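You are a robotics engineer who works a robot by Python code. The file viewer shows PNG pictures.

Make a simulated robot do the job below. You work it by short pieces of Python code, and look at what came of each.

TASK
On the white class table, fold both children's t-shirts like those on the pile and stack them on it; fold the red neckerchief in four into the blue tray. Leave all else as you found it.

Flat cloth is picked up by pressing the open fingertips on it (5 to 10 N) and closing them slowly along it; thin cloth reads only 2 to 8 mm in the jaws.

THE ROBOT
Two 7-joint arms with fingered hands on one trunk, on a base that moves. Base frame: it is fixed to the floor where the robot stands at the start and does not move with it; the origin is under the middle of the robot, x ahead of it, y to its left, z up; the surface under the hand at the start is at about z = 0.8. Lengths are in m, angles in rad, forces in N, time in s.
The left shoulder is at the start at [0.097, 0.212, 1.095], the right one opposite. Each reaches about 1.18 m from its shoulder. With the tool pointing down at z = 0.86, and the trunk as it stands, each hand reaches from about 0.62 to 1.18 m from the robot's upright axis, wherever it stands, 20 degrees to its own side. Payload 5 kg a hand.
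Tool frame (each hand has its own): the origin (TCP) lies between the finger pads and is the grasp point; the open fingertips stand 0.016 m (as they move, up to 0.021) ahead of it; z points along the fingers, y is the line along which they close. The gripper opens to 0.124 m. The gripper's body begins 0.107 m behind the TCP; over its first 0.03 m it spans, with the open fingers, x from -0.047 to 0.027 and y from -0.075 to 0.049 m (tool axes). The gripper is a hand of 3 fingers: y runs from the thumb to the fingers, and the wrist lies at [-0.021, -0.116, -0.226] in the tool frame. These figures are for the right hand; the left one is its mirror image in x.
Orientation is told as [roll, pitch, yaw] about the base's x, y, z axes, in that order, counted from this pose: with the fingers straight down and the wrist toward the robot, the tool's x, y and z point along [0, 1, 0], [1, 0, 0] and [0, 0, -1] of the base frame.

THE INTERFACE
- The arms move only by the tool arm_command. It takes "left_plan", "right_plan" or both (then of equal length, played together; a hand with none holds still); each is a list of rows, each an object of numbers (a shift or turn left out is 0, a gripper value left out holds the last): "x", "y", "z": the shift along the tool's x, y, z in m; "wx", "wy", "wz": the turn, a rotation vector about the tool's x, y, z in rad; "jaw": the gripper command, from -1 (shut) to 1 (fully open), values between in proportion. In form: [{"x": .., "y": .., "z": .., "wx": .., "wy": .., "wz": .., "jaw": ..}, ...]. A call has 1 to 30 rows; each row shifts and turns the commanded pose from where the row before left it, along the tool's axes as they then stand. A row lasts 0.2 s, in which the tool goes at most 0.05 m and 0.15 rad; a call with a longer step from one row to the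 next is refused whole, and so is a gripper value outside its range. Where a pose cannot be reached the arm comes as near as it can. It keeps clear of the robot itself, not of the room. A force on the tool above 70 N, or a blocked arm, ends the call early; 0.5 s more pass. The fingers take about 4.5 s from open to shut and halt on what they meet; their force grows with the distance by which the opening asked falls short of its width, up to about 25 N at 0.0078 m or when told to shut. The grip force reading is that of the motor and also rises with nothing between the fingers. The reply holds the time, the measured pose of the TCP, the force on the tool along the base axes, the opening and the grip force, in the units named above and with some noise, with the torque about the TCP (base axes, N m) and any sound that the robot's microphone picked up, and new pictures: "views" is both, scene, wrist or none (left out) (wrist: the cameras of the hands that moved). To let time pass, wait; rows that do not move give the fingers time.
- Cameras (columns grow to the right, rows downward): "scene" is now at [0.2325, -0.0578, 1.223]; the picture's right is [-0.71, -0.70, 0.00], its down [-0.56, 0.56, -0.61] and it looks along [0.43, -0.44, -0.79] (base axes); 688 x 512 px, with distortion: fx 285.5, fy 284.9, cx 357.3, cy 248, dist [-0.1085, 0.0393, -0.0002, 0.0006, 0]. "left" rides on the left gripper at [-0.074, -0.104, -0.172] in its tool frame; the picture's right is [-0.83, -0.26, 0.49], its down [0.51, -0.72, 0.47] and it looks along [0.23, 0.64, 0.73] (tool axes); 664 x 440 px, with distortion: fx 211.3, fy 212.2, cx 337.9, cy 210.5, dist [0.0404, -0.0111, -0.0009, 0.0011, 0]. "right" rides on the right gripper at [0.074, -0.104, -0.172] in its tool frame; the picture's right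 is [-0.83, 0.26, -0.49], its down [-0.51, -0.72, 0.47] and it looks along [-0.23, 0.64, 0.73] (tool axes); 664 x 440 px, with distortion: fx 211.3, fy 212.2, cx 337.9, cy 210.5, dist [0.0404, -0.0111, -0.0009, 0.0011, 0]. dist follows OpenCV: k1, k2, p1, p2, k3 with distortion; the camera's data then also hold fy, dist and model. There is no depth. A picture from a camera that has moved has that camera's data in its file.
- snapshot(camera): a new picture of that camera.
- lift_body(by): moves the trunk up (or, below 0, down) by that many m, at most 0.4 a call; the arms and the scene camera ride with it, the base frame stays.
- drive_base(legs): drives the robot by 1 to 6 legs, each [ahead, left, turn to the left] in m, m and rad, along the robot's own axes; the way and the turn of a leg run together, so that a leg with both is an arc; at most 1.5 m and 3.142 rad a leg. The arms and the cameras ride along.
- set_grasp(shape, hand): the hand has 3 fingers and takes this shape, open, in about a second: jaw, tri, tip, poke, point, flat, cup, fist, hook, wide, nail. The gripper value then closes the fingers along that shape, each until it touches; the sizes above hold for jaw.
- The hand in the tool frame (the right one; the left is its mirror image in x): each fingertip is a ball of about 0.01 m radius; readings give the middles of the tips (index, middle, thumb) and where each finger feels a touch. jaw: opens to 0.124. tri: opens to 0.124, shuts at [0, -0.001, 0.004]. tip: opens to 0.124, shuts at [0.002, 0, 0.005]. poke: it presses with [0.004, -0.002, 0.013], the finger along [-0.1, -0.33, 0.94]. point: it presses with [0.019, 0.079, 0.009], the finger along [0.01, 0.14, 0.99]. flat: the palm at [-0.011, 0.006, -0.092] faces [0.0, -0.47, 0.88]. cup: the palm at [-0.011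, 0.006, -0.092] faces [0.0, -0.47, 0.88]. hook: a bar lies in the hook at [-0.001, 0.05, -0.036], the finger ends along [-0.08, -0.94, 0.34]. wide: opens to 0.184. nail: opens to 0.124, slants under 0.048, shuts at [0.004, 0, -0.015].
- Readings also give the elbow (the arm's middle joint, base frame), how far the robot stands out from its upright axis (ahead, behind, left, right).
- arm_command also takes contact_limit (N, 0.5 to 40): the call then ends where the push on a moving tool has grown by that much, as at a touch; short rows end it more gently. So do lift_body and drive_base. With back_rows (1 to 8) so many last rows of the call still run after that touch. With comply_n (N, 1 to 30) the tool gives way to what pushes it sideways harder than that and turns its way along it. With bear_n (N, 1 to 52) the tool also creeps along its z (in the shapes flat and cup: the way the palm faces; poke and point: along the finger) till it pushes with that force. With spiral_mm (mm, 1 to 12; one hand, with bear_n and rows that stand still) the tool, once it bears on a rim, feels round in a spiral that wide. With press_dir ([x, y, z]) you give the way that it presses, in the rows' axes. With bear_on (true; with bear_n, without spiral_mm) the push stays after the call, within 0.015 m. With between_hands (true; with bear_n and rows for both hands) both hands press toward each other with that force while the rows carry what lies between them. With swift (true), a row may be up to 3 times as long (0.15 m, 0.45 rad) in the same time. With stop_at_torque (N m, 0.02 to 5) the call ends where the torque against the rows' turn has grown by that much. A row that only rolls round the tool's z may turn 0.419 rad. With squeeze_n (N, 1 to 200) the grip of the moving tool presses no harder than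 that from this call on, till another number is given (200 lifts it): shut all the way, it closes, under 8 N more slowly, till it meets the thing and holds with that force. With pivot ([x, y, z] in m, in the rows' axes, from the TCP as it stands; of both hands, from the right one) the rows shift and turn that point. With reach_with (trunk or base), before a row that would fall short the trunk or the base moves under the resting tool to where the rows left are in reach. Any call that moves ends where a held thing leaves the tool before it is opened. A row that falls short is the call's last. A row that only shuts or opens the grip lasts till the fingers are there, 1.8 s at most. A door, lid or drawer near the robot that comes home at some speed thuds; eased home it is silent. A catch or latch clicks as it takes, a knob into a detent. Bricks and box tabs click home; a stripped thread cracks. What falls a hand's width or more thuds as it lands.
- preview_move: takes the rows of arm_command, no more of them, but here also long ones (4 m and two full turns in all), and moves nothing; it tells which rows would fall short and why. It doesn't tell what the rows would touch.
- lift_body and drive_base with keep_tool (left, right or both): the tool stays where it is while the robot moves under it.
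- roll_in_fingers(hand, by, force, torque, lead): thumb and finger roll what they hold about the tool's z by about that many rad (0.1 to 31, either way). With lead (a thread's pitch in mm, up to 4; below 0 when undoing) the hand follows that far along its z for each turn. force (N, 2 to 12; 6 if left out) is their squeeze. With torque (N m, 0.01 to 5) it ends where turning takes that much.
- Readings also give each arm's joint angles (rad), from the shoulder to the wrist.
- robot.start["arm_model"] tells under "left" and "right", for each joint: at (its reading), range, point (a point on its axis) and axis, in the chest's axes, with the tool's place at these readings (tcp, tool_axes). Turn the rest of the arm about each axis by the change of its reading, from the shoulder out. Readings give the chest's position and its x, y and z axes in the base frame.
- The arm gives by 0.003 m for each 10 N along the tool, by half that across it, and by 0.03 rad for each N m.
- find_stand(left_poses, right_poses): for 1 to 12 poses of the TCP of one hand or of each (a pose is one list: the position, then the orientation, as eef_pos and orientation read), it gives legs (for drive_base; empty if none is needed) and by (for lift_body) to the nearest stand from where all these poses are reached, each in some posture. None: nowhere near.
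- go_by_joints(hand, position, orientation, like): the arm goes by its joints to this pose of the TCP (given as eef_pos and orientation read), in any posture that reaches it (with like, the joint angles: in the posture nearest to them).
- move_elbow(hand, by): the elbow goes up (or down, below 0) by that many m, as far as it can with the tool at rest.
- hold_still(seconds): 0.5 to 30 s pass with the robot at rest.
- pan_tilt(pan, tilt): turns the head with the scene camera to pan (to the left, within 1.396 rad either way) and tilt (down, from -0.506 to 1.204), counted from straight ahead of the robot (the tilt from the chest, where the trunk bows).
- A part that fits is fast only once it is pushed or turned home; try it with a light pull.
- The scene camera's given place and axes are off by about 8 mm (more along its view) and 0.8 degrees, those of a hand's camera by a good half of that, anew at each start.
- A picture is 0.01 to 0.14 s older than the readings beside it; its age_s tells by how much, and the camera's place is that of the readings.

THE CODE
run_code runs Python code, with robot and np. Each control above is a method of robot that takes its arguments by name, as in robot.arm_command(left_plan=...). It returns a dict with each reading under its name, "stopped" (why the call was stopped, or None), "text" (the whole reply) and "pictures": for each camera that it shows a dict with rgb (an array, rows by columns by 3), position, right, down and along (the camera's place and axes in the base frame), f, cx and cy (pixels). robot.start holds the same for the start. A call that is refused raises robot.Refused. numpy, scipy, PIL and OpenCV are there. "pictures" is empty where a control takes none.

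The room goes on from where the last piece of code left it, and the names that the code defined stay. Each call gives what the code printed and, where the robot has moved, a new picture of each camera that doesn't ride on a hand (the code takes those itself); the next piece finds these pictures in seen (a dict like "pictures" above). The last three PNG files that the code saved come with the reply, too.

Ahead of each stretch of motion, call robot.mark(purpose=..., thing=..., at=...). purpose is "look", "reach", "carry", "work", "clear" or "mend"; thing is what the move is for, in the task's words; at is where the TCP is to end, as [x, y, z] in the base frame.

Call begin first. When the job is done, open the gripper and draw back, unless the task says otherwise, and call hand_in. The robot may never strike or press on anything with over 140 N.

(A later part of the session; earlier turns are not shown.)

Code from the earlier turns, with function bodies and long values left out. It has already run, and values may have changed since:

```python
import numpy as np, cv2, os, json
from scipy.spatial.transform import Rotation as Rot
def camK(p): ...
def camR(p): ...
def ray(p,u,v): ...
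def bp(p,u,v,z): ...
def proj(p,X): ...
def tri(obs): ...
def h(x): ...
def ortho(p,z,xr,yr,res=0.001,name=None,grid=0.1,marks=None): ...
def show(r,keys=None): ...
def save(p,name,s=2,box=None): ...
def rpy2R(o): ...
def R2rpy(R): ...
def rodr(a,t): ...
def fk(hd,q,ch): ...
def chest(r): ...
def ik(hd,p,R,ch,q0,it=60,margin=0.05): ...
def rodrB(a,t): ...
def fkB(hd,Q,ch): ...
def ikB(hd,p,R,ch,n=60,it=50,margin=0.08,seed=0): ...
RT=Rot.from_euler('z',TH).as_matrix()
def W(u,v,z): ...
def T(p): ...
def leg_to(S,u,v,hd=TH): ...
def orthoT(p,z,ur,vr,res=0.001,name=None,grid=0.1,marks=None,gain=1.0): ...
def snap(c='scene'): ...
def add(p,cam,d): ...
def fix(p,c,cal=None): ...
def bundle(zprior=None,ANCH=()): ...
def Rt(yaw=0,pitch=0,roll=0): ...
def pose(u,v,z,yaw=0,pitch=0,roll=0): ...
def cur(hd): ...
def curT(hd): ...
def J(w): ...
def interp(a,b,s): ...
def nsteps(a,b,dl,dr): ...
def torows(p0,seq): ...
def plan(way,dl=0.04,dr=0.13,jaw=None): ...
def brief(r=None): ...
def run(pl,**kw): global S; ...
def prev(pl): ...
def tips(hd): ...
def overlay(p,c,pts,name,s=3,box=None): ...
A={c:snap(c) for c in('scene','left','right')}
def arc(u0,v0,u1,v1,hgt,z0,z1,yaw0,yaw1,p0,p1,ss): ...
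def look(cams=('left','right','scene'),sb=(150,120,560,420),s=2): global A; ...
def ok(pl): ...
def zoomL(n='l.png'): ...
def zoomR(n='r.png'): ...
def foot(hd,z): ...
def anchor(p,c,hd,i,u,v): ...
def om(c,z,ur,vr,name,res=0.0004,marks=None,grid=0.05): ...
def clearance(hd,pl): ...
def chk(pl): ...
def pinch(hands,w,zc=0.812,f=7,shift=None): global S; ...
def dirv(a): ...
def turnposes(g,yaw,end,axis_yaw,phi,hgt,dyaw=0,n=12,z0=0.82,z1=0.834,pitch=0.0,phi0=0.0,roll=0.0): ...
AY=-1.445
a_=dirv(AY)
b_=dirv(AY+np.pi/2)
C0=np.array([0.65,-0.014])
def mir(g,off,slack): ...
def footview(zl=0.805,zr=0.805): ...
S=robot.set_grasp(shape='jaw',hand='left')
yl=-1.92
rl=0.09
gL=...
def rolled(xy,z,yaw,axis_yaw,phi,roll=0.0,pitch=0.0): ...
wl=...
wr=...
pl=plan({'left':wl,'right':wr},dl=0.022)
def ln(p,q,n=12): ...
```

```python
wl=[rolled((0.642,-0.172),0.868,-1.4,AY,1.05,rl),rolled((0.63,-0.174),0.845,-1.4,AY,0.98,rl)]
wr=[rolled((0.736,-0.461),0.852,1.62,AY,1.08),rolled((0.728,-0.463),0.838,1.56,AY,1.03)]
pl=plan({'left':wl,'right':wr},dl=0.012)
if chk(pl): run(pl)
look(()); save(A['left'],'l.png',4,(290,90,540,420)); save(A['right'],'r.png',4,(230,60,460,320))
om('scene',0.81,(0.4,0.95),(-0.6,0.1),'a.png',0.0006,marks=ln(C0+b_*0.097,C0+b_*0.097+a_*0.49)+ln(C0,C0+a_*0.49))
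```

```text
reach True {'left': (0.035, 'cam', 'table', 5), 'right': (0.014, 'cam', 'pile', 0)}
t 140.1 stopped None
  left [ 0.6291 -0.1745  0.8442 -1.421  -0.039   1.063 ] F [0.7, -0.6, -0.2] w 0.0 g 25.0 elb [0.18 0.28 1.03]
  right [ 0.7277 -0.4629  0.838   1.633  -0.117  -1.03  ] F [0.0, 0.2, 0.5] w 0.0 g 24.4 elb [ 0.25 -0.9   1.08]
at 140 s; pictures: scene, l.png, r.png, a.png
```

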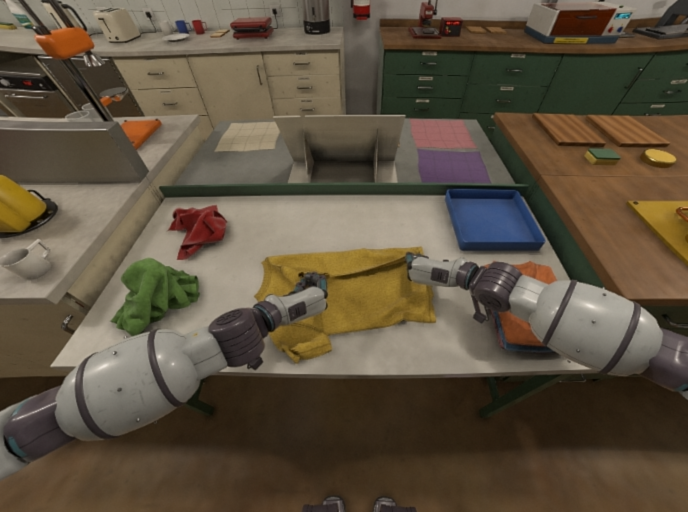

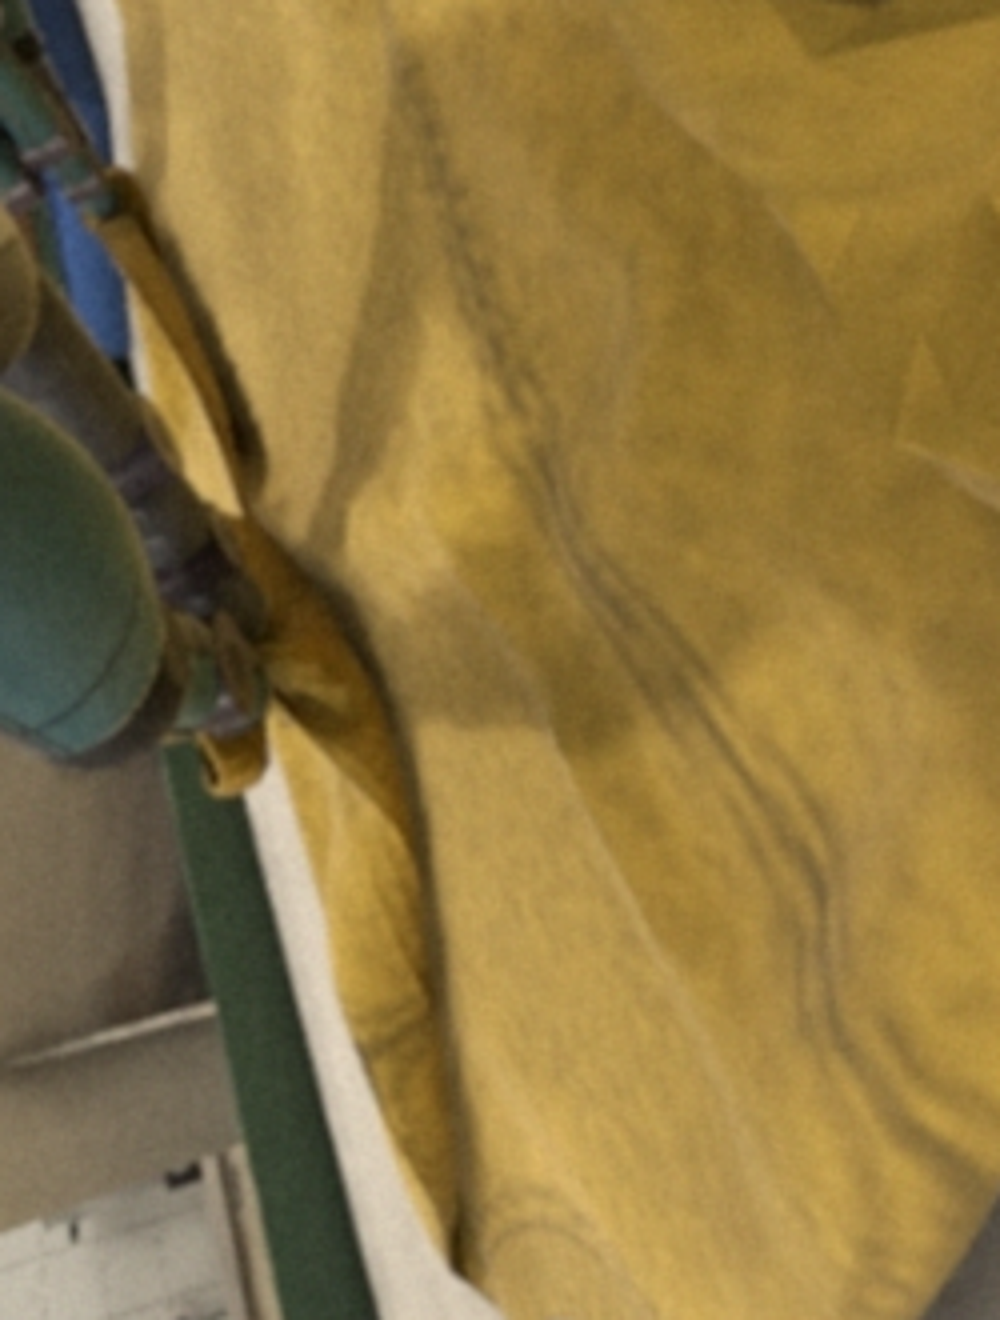

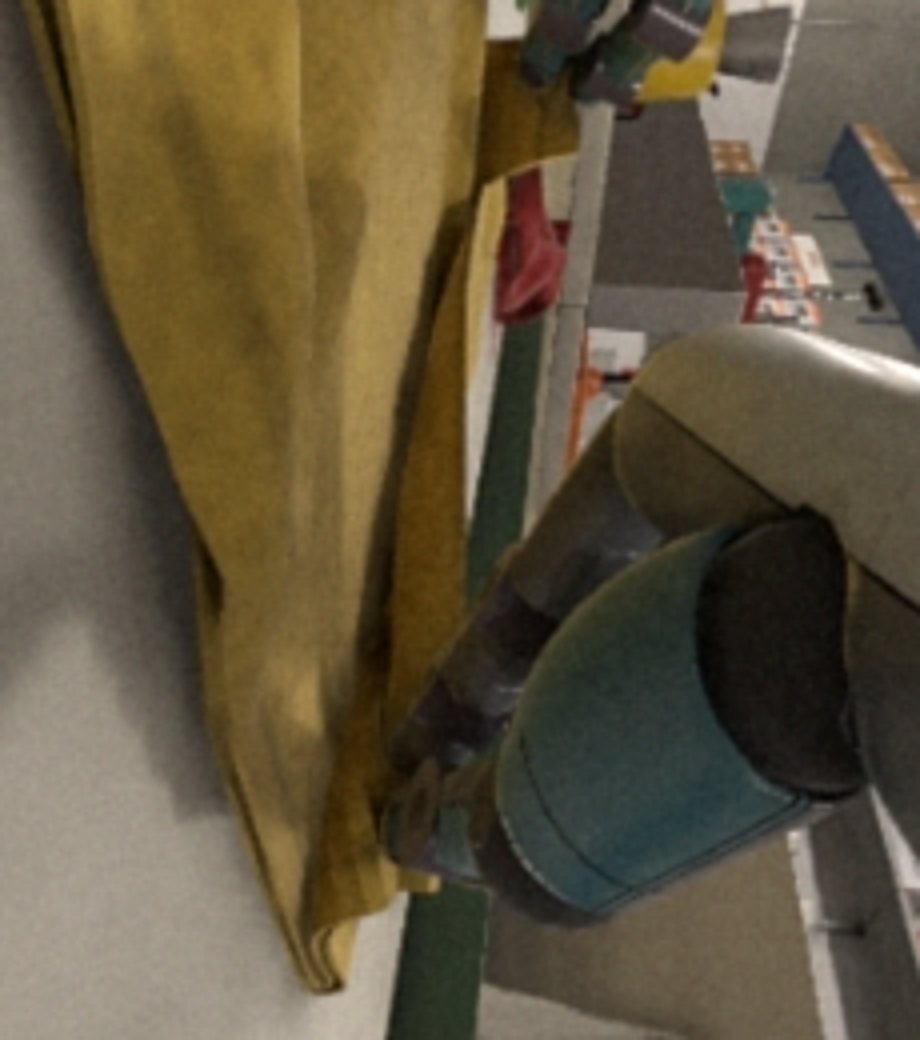

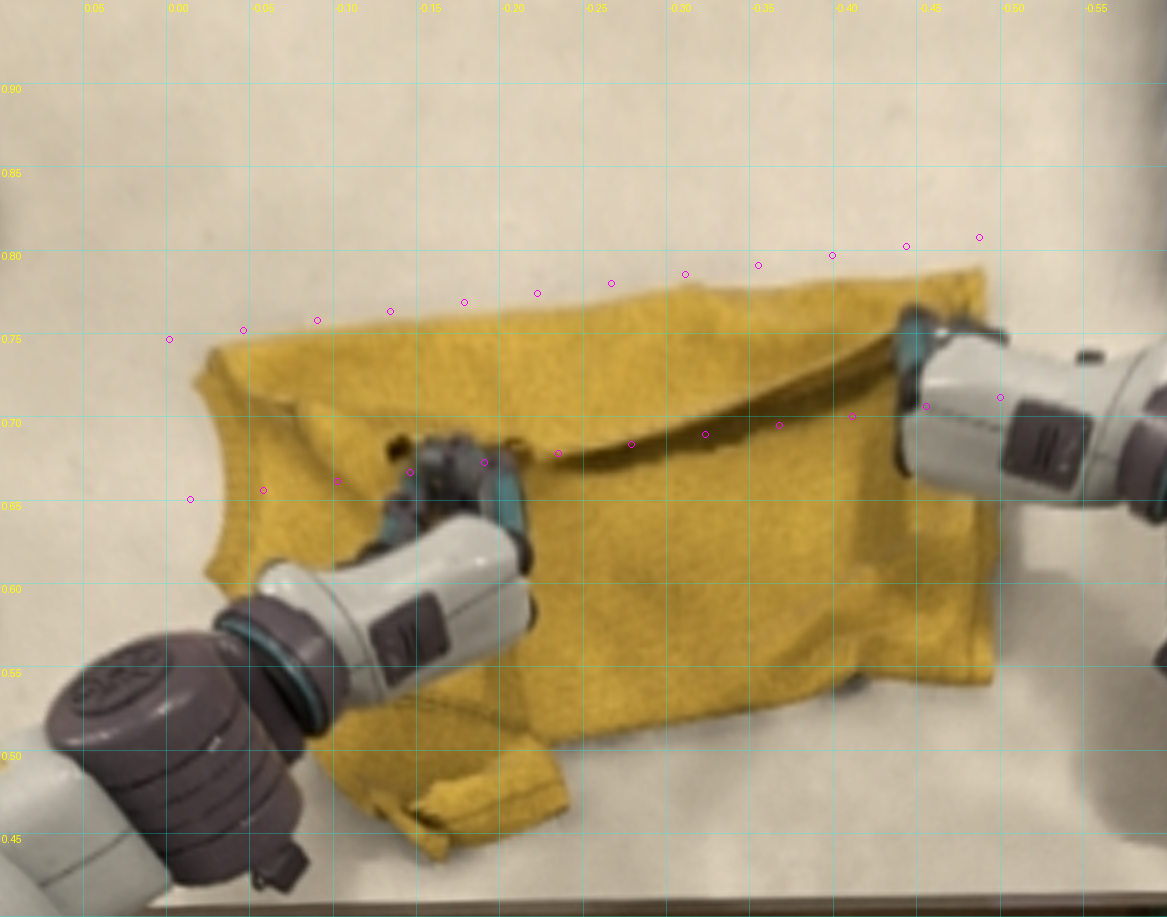

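```python
robot.mark(purpose='clear',thing='yellow t-shirt, far flap',at=list(W(0.56,-0.14,0.92)))
def shifted(hd,du,dv,dz):
    p,R=cur(hd); return (p+W(du,dv,dz),R)
pl=plan({'left':[shifted('left',-0.03,-0.003,0.0)],'right':[shifted('right',-0.03,-0.003,0.002)]},dl=0.005,jaw={'left':J(0.04),'right':J(0.04)})
if chk(pl): run(pl)
pl=plan({'left':[shifted('left',-0.03,0,0.025),pose(0.54,-0.06,0.92,-1.4,0,0.6)],'right':[shifted('right',-0.025,0,0.03),pose(0.62,-0.50,0.93,1.65,0,-0.6)]},dl=0.025)
if chk(pl): run(pl)
look(()); save(A['left'],'l.png'); save(A['right'],'r.png')
om('scene',0.81,(0.4,0.95),(-0.6,0.1),'a.png',0.0006,marks=ln(C0+b_*0.097,C0+b_*0.097+a_*0.49)+ln(C0,C0+a_*0.49))
```

```text
reach True {'left': (0.035, 'cam', 'table', 0), 'right': (0.015, 'cam', 'pile', 6)}
t 142.3 stopped None
  left [ 0.5987 -0.1777  0.8442 -1.421  -0.039   1.063 ] F [0.3, -0.5, -0.4] w 0.0388 g 0.1 elb [0.15 0.28 1.03]
  right [ 0.6981 -0.4653  0.8398  1.633  -0.115  -1.03  ] F [0.0, 0.0, 0.6] w 0.0403 g 0.1 elb [ 0.22 -0.91  1.07]
reach True {'left': (0.049, 'cam', 'table', 0), 'right': (0.015, 'cam', 'pile', 0)}
t 145.5 stopped None
  left [ 0.5402 -0.0606  0.9208 -1.402   0.005   0.602 ] F [-0.1, -0.2, -0.6] w 0.0388 g 0.0 elb [0.15 0.37 1.24]
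  right [ 0.621  -0.5001  0.93    1.647  -0.007  -0.602 ] F [0.1, 0.2, 0.4] w 0.0403 g 0.0 elb [ 0.23 -0.96  1.18]
at 145 s; pictures: scene, l.png, r.png, a.png
```

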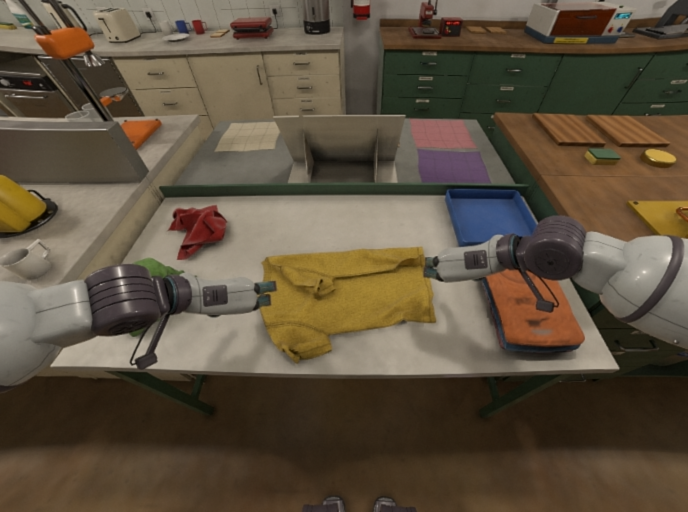

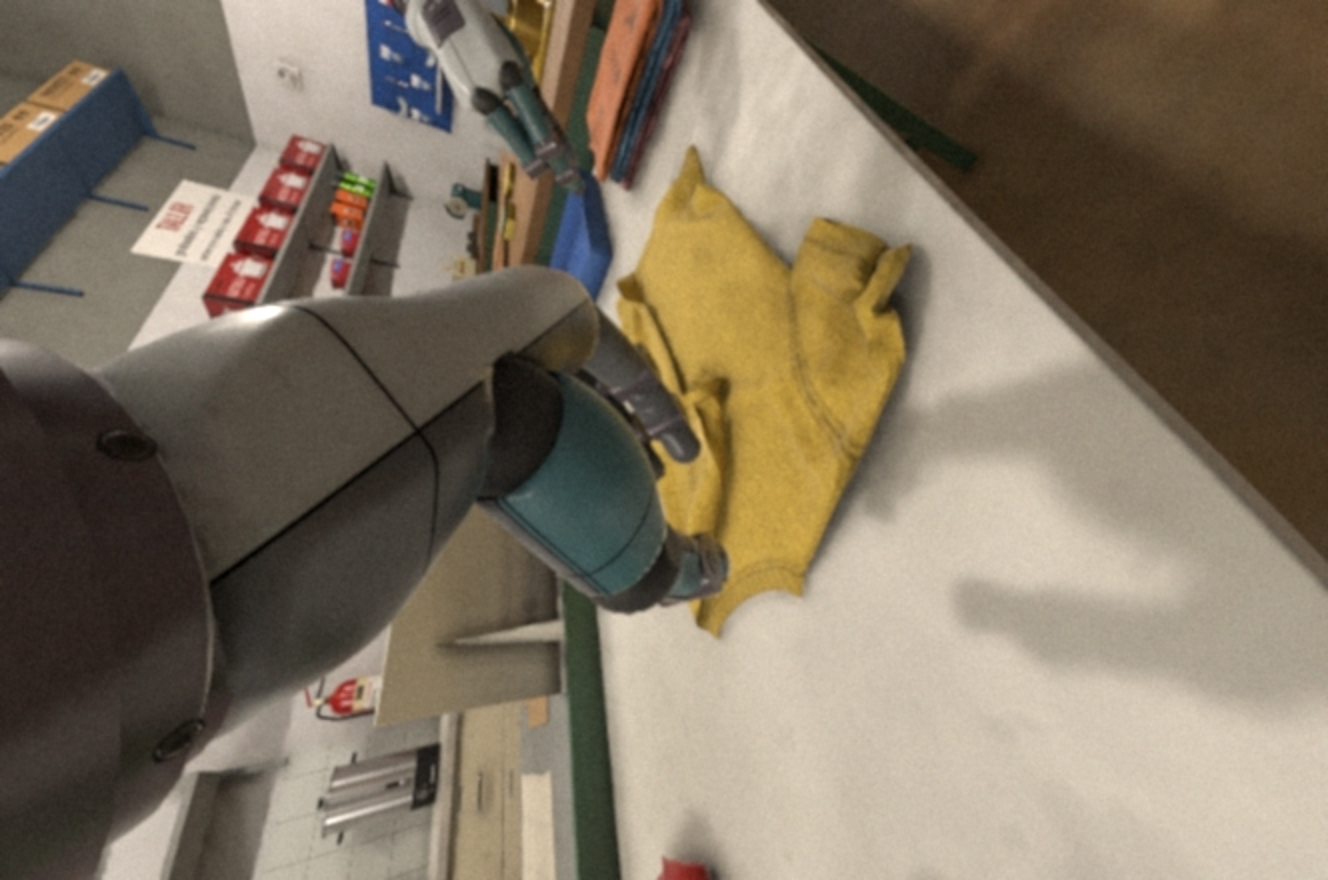

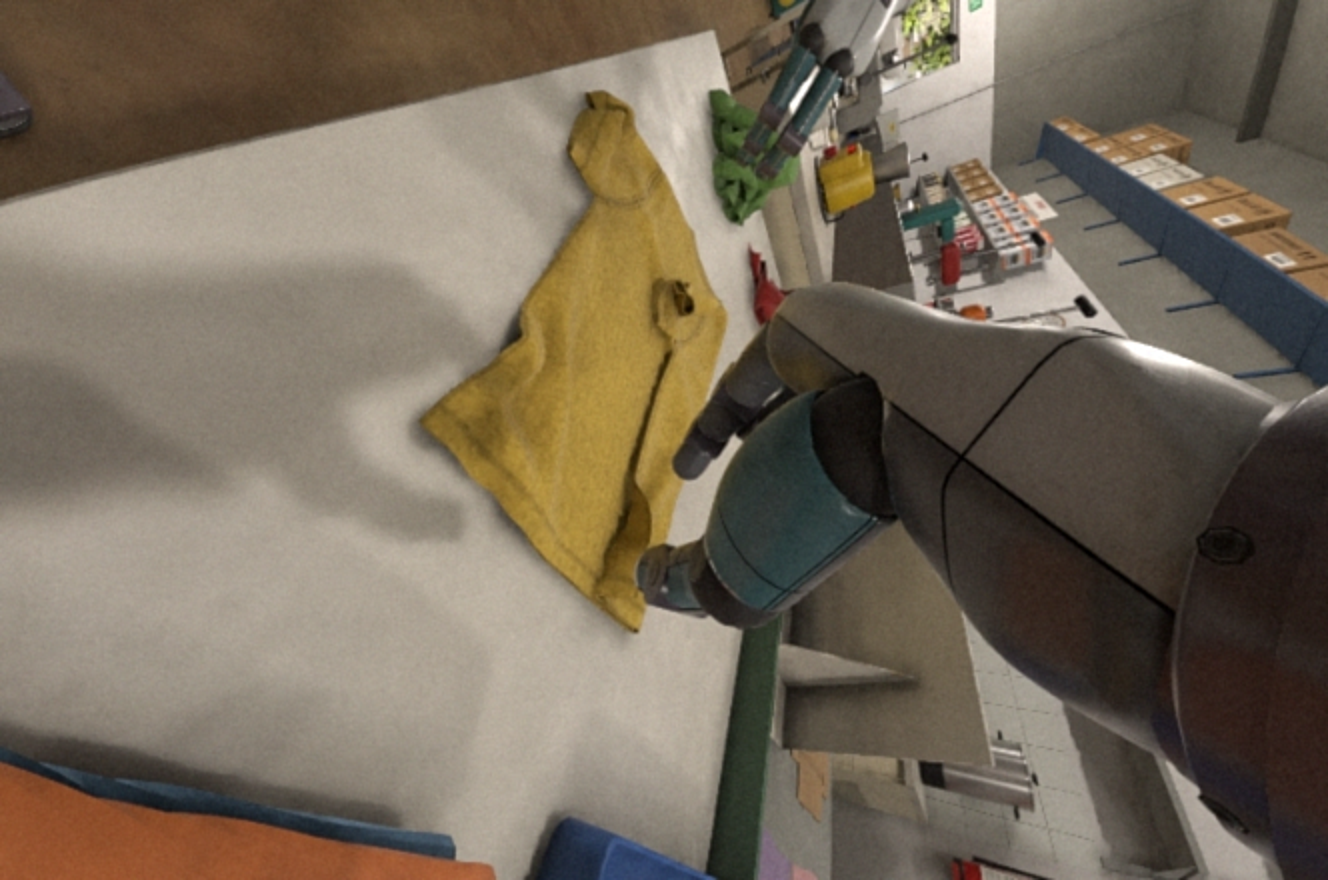

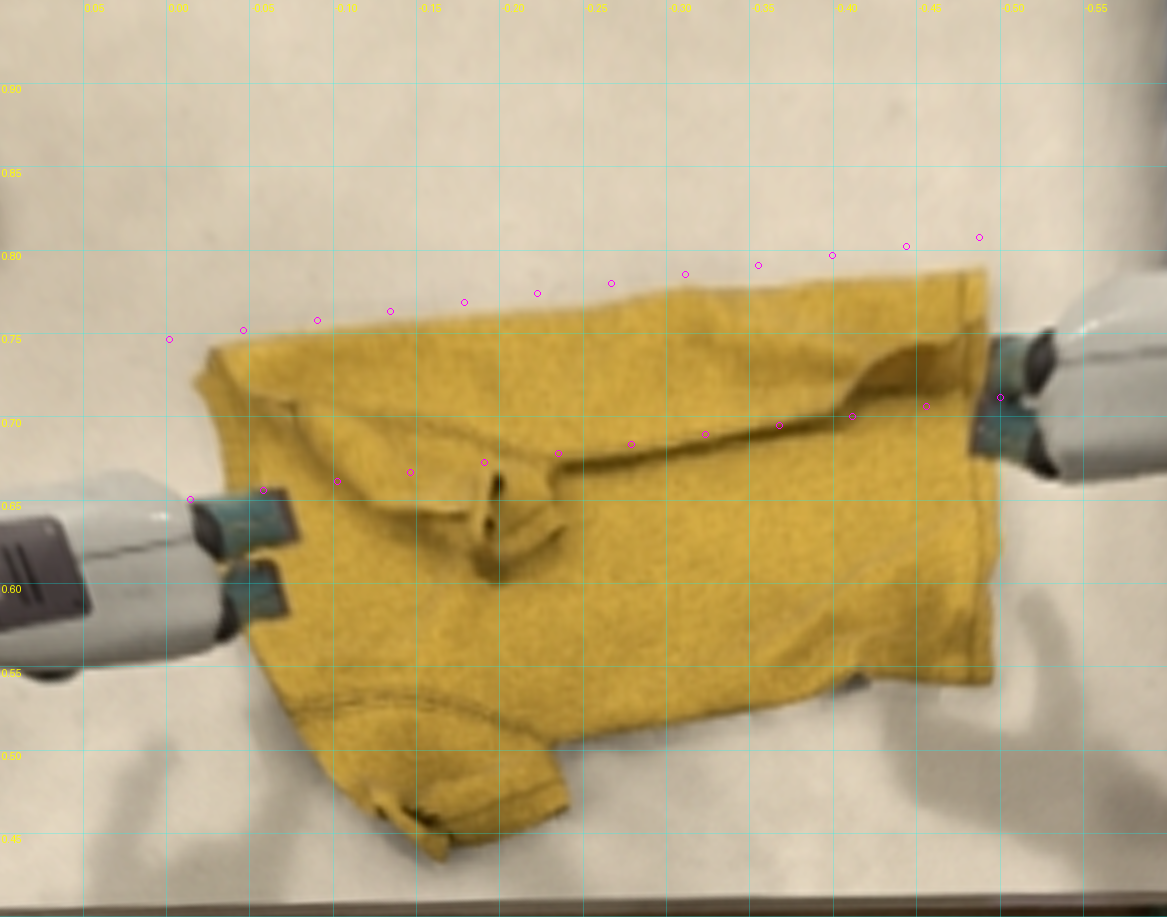

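```python
robot.mark(purpose='work',thing='yellow t-shirt: smooth the far flap',at=list(W(0.585,-0.2,0.826)))
wl=[pose(0.70,-0.185,0.87,-1.45,0,0.2),pose(0.70,-0.188,0.828,-1.45,0,0.2),pose(0.59,-0.20,0.825,-1.45,0,0.2),pose(0.54,-0.15,0.885,-1.45,0,0.3)]
wr=[pose(0.765,-0.452,0.87,1.69,0,-0.2),pose(0.765,-0.452,0.831,1.69,0,-0.2),pose(0.675,-0.462,0.829,1.69,0,-0.2),pose(0.60,-0.47,0.885,1.69,0,-0.3)]
pl=plan({'left':wl,'right':wr},dl=[0.035,0.014,0.012,0.025],jaw={'left':J(0.015),'right':J(0.012)})
if chk(pl): run(pl)
look(()); save(A['left'],'l.png'); save(A['right'],'r.png')
om('scene',0.81,(0.4,0.95),(-0.6,0.1),'a.png',0.0006,marks=ln(C0+b_*0.097,C0+b_*0.097+a_*0.49)+ln(C0,C0+a_*0.49))
```

```text
reach True {'left': (0.1, 'palm', 'table', 19), 'right': (0.099, 'palm', 'tray', 9)}
t 150.8 stopped None
  left [ 0.5402 -0.1508  0.8846 -1.445  -0.002   0.3   ] F [0.1, -0.1, -0.7] w 0.0148 g 0.0 elb [0.23 0.33 1.15]
  right [ 0.5994 -0.4701  0.8843  1.687   0.     -0.293 ] F [0.1, -0.4, 0.1] w 0.0114 g 0.0 elb [ 0.28 -0.93  1.15]
at 151 s; pictures: scene, l.png, r.png, a.png
```

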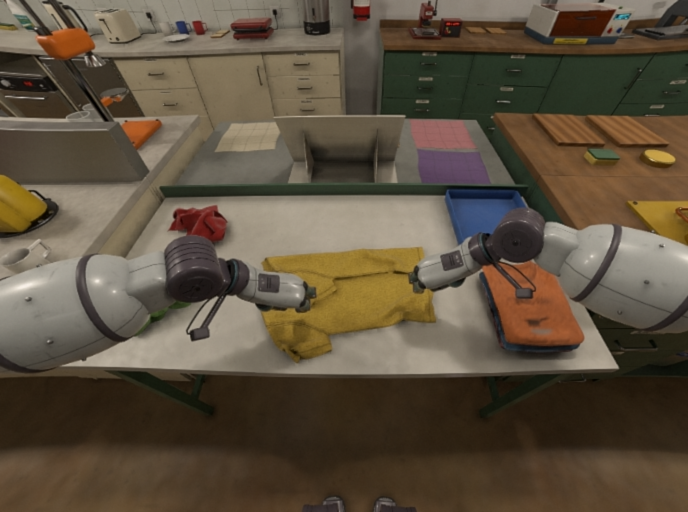

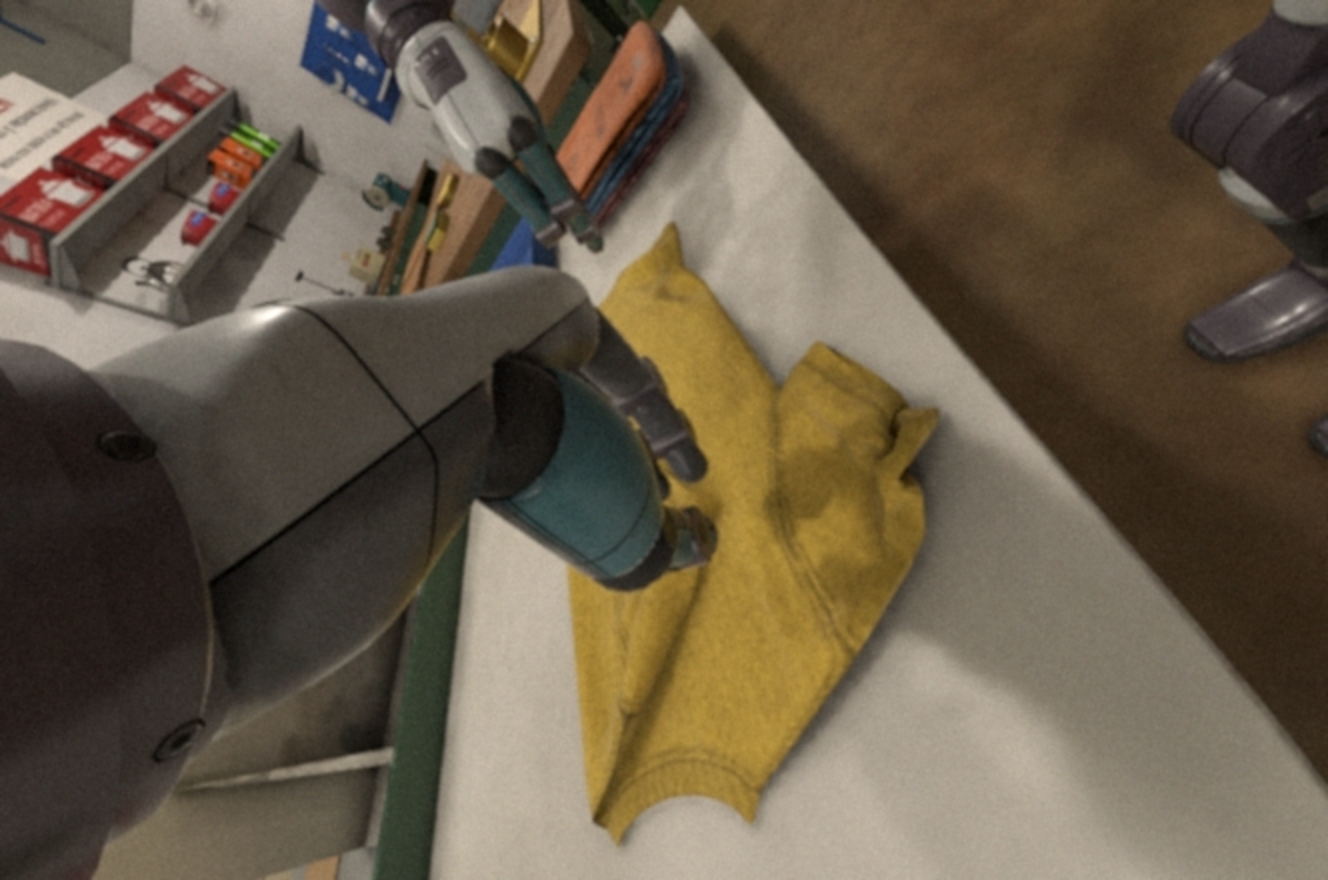

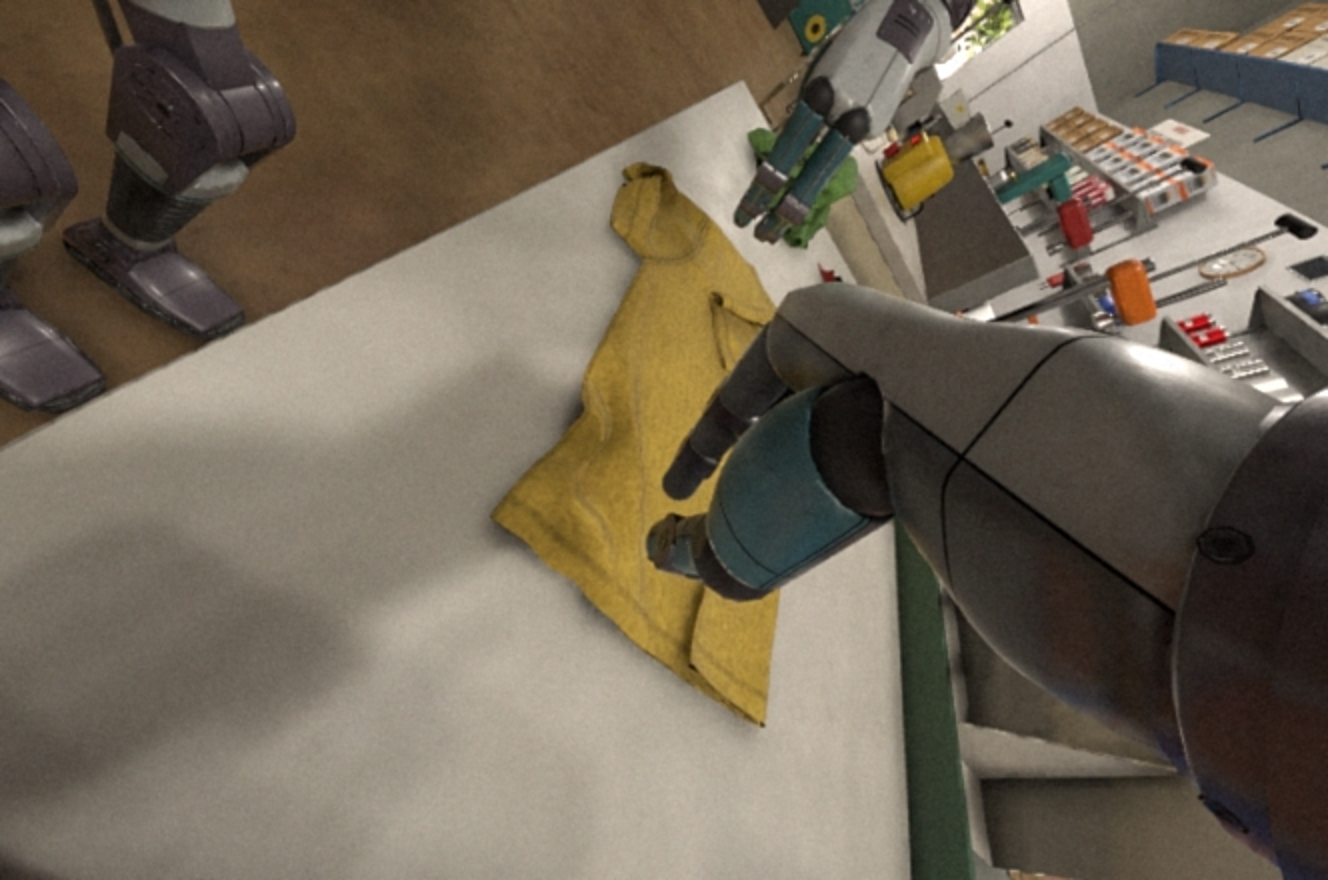

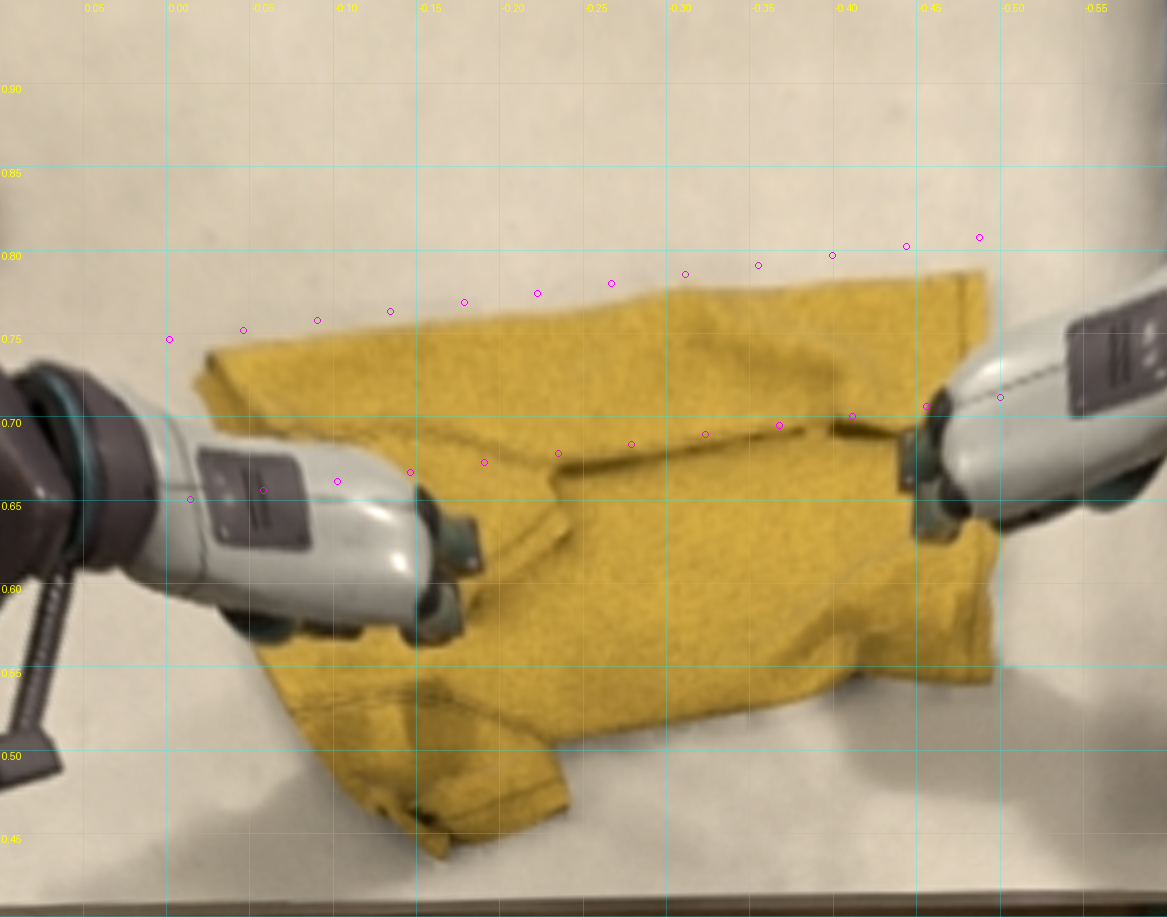

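```python
om('left',0.812,(0.4,0.58),(-0.3,-0.04),'l.png',0.00025,grid=0.02)
om('right',0.807,(0.48,0.66),(-0.56,-0.3),'r.png',0.00025,grid=0.02)
om('scene',0.812,(0.4,0.58),(-0.3,-0.04),'a.png',0.00025,grid=0.02)
```

```text
at 151 s; pictures: l.png, r.png, a.png
```

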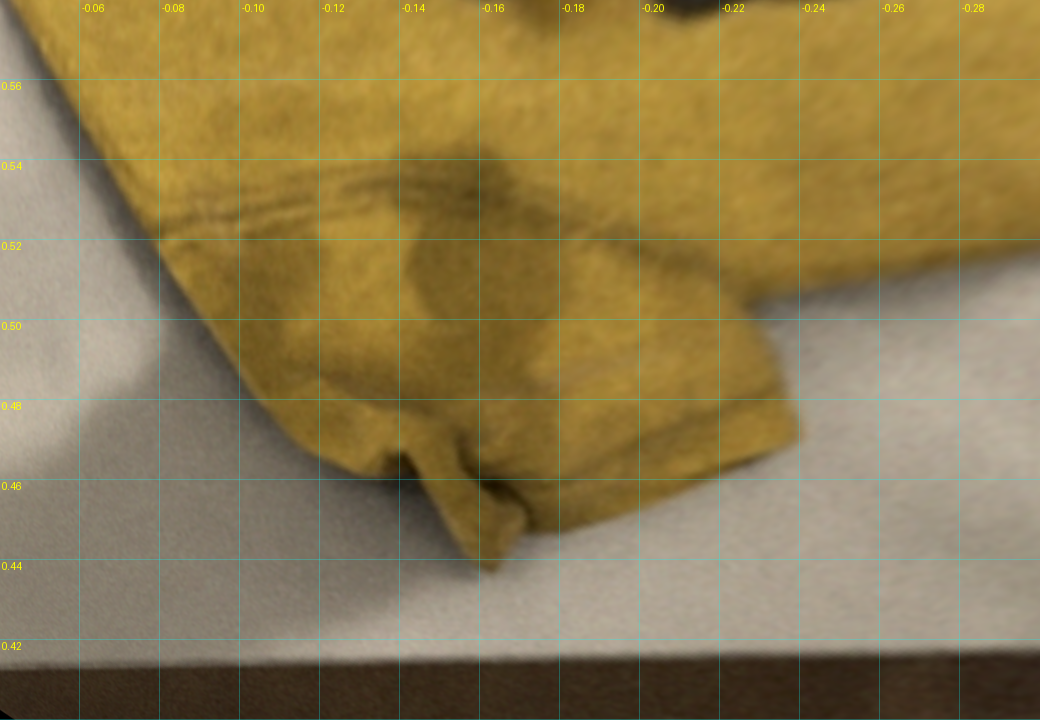

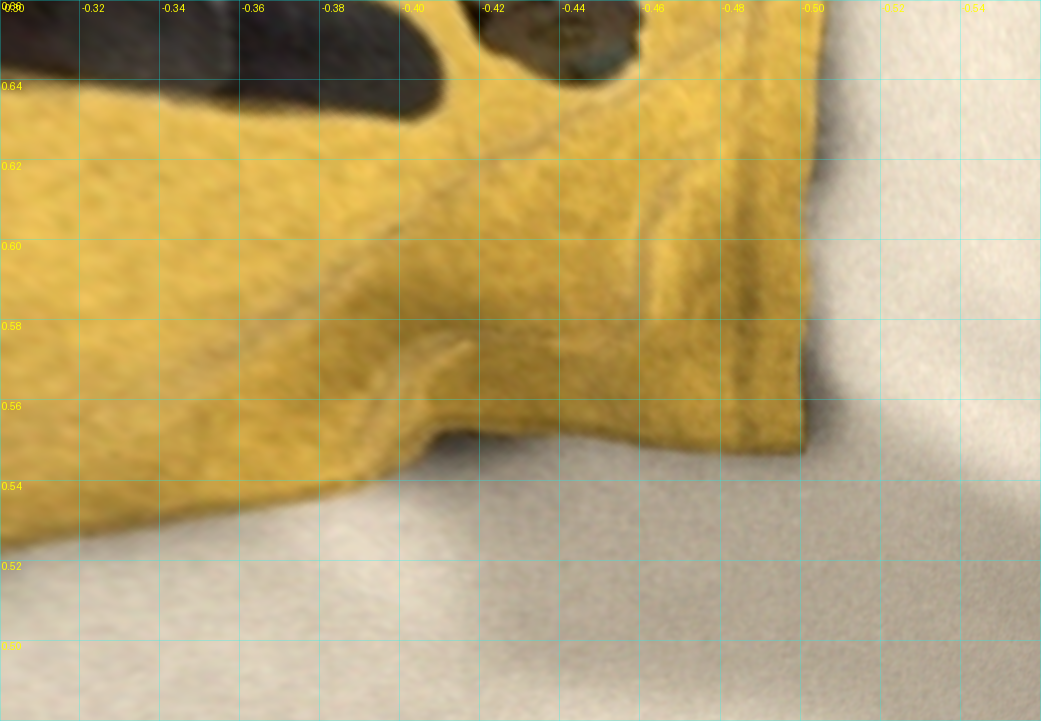

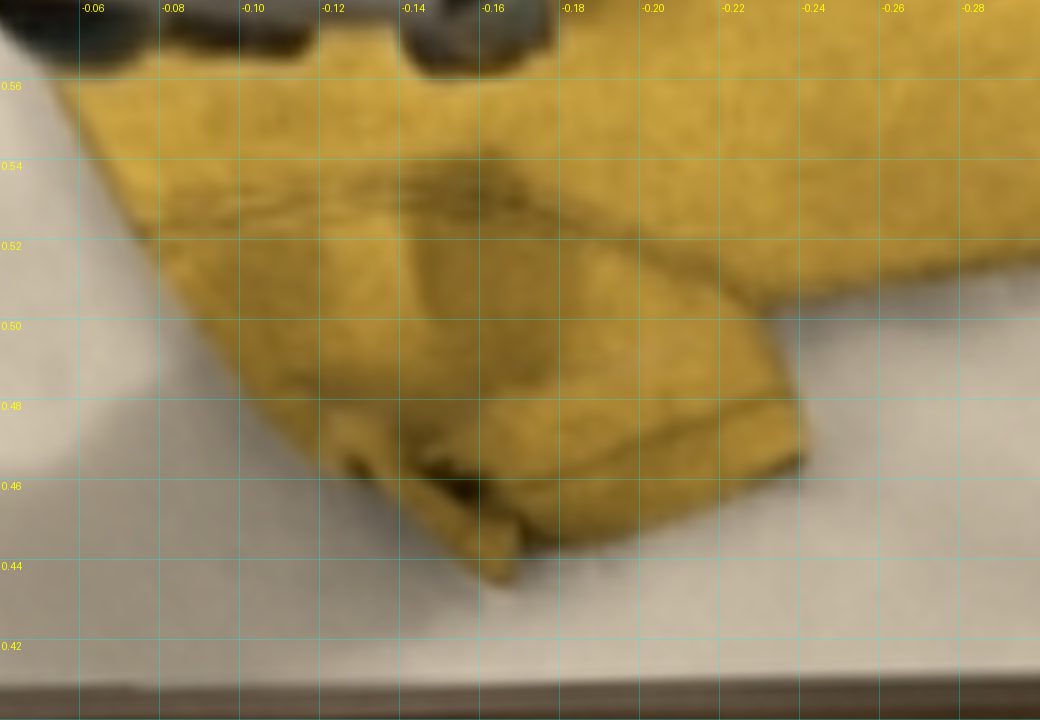

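```python
robot.mark(purpose='reach',thing='yellow t-shirt, near cuff and hem corner',at=list(W(0.45,-0.17,0.82)))
S=robot.set_grasp(shape='jaw',hand='right')
gR=np.array([0.561,-0.461]); yr=1.6
wl=[pose(0.49,-0.172,0.85,-1.2),pose(0.488,-0.172,0.823,-1.2),pose(0.42,-0.14,0.821,-1.2),pose(0.44,-0.16,0.855,-1.1)]
wr=[pose(0.585,-0.466,0.875,1.65,0,-0.15),pose(0.575,-0.464,0.865,yr,0,-0.05),pose(*gR,0.85,yr,0.012),pose(*gR,0.84,yr,0.012)]
pl=plan({'left':wl,'right':wr},dl=[0.016,0.01,0.01,0.01],jaw={'left':[J(0.015)]*3+[J(0.038)],'right':J(0.036)})
if chk(pl): run(pl)
look(())
om('left',0.807,(0.38,0.58),(-0.3,-0.04),'l.png',0.00025,grid=0.02,marks=tips('left'))
om('right',0.807,(0.48,0.66),(-0.56,-0.3),'r.png',0.00025,grid=0.02,marks=tips('right'))
om('scene',0.807,(0.38,0.58),(-0.3,-0.04),'a.png',0.00025,grid=0.02)
```

```text
reach True {'left': (0.099, 'palm', 'table', 15), 'right': (0.118, 'palm', 'table', 20)}
t 156.7 stopped None
  left [ 0.4396 -0.16    0.8552 -1.1     0.     -0.005 ] F [0.3, 0.0, -0.6] w 0.0372 g 0.0 elb [0.19 0.34 1.14]
  right [ 0.5613 -0.4615  0.84    1.603   0.014  -0.004 ] F [-0.2, 0.1, 0.6] w 0.0353 g 0.1 elb [ 0.3  -0.91  1.13]
Traceback (most recent call last):
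  File "code56", line 10, in <module>
    om('left',0.807,(0.38,0.58),(-0.3,-0.04),'l.png',0.00025,grid=0.02,marks=tips('left'))
    ~~^^^^^^^^^^^^^^^^^^^^^^^^^^^^^^^^^^^^^^^^^^^^^^^^^^^^^^^^^^^^^^^^^^^^^^^^^^^^^^^^^^^^
  File "code33", line 2, in om
    def om(c,z,ur,vr,name,res=0.0004,marks=None,grid=0.05): orthoT(fix(A[c],c),z,ur,vr,res,name,grid=grid,gain={'left':1.05,'right':1.3,'scene':1.3}[c],marks=marks)
                                                            ~~~~~~^^^^^^^^^^^^^^^^^^^^^^^^^^^^^^^^^^^^^^^^^^^^^^^^^^^^^^^^^^^^^^^^^^^^^^^^^^^^^^^^^^^^^^^^^^^^^^^^^^
  File "code9", line 16, in orthoT
    return ortho(q,z,ur,vr,res,name,grid,marks)
  File "code3", line 14, in ortho
    for m in (marks or []):
              ^^^^^^^^^^^
ValueError: The truth value of an array with more than one element is ambiguous. Use a.any() or a.all()
at 157 s; pictures: scene
```

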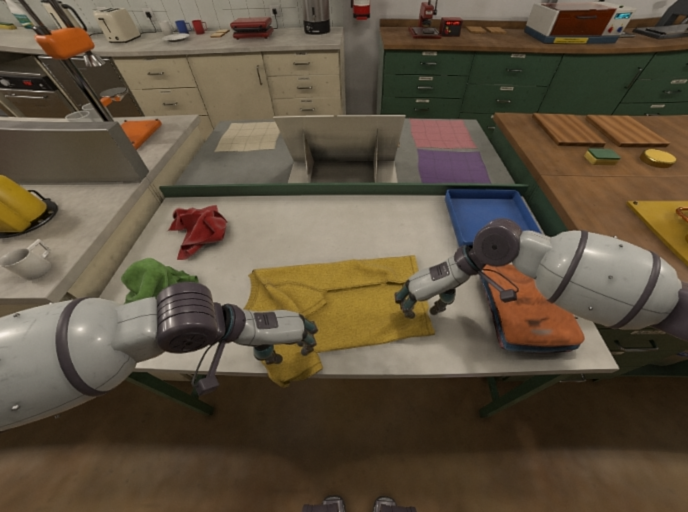

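```python
def om(c,z,ur,vr,name,res=0.0004,marks=None,grid=0.05): orthoT(fix(A[c],c),z,ur,vr,res,name,grid=grid,gain={'left':1.05,'right':1.3,'scene':1.3}[c],marks=None if marks is None else list(marks))
om('left',0.807,(0.35,0.58),(-0.3,-0.04),'l.png',0.00025,grid=0.02,marks=tips('left'))
om('right',0.807,(0.46,0.66),(-0.56,-0.3),'r.png',0.00025,grid=0.02,marks=tips('right'))
om('scene',0.808,(0.35,0.85),(-0.6,0.1),'a.png',0.0006)
```

```text
at 157 s; pictures: l.png, r.png, a.png
```

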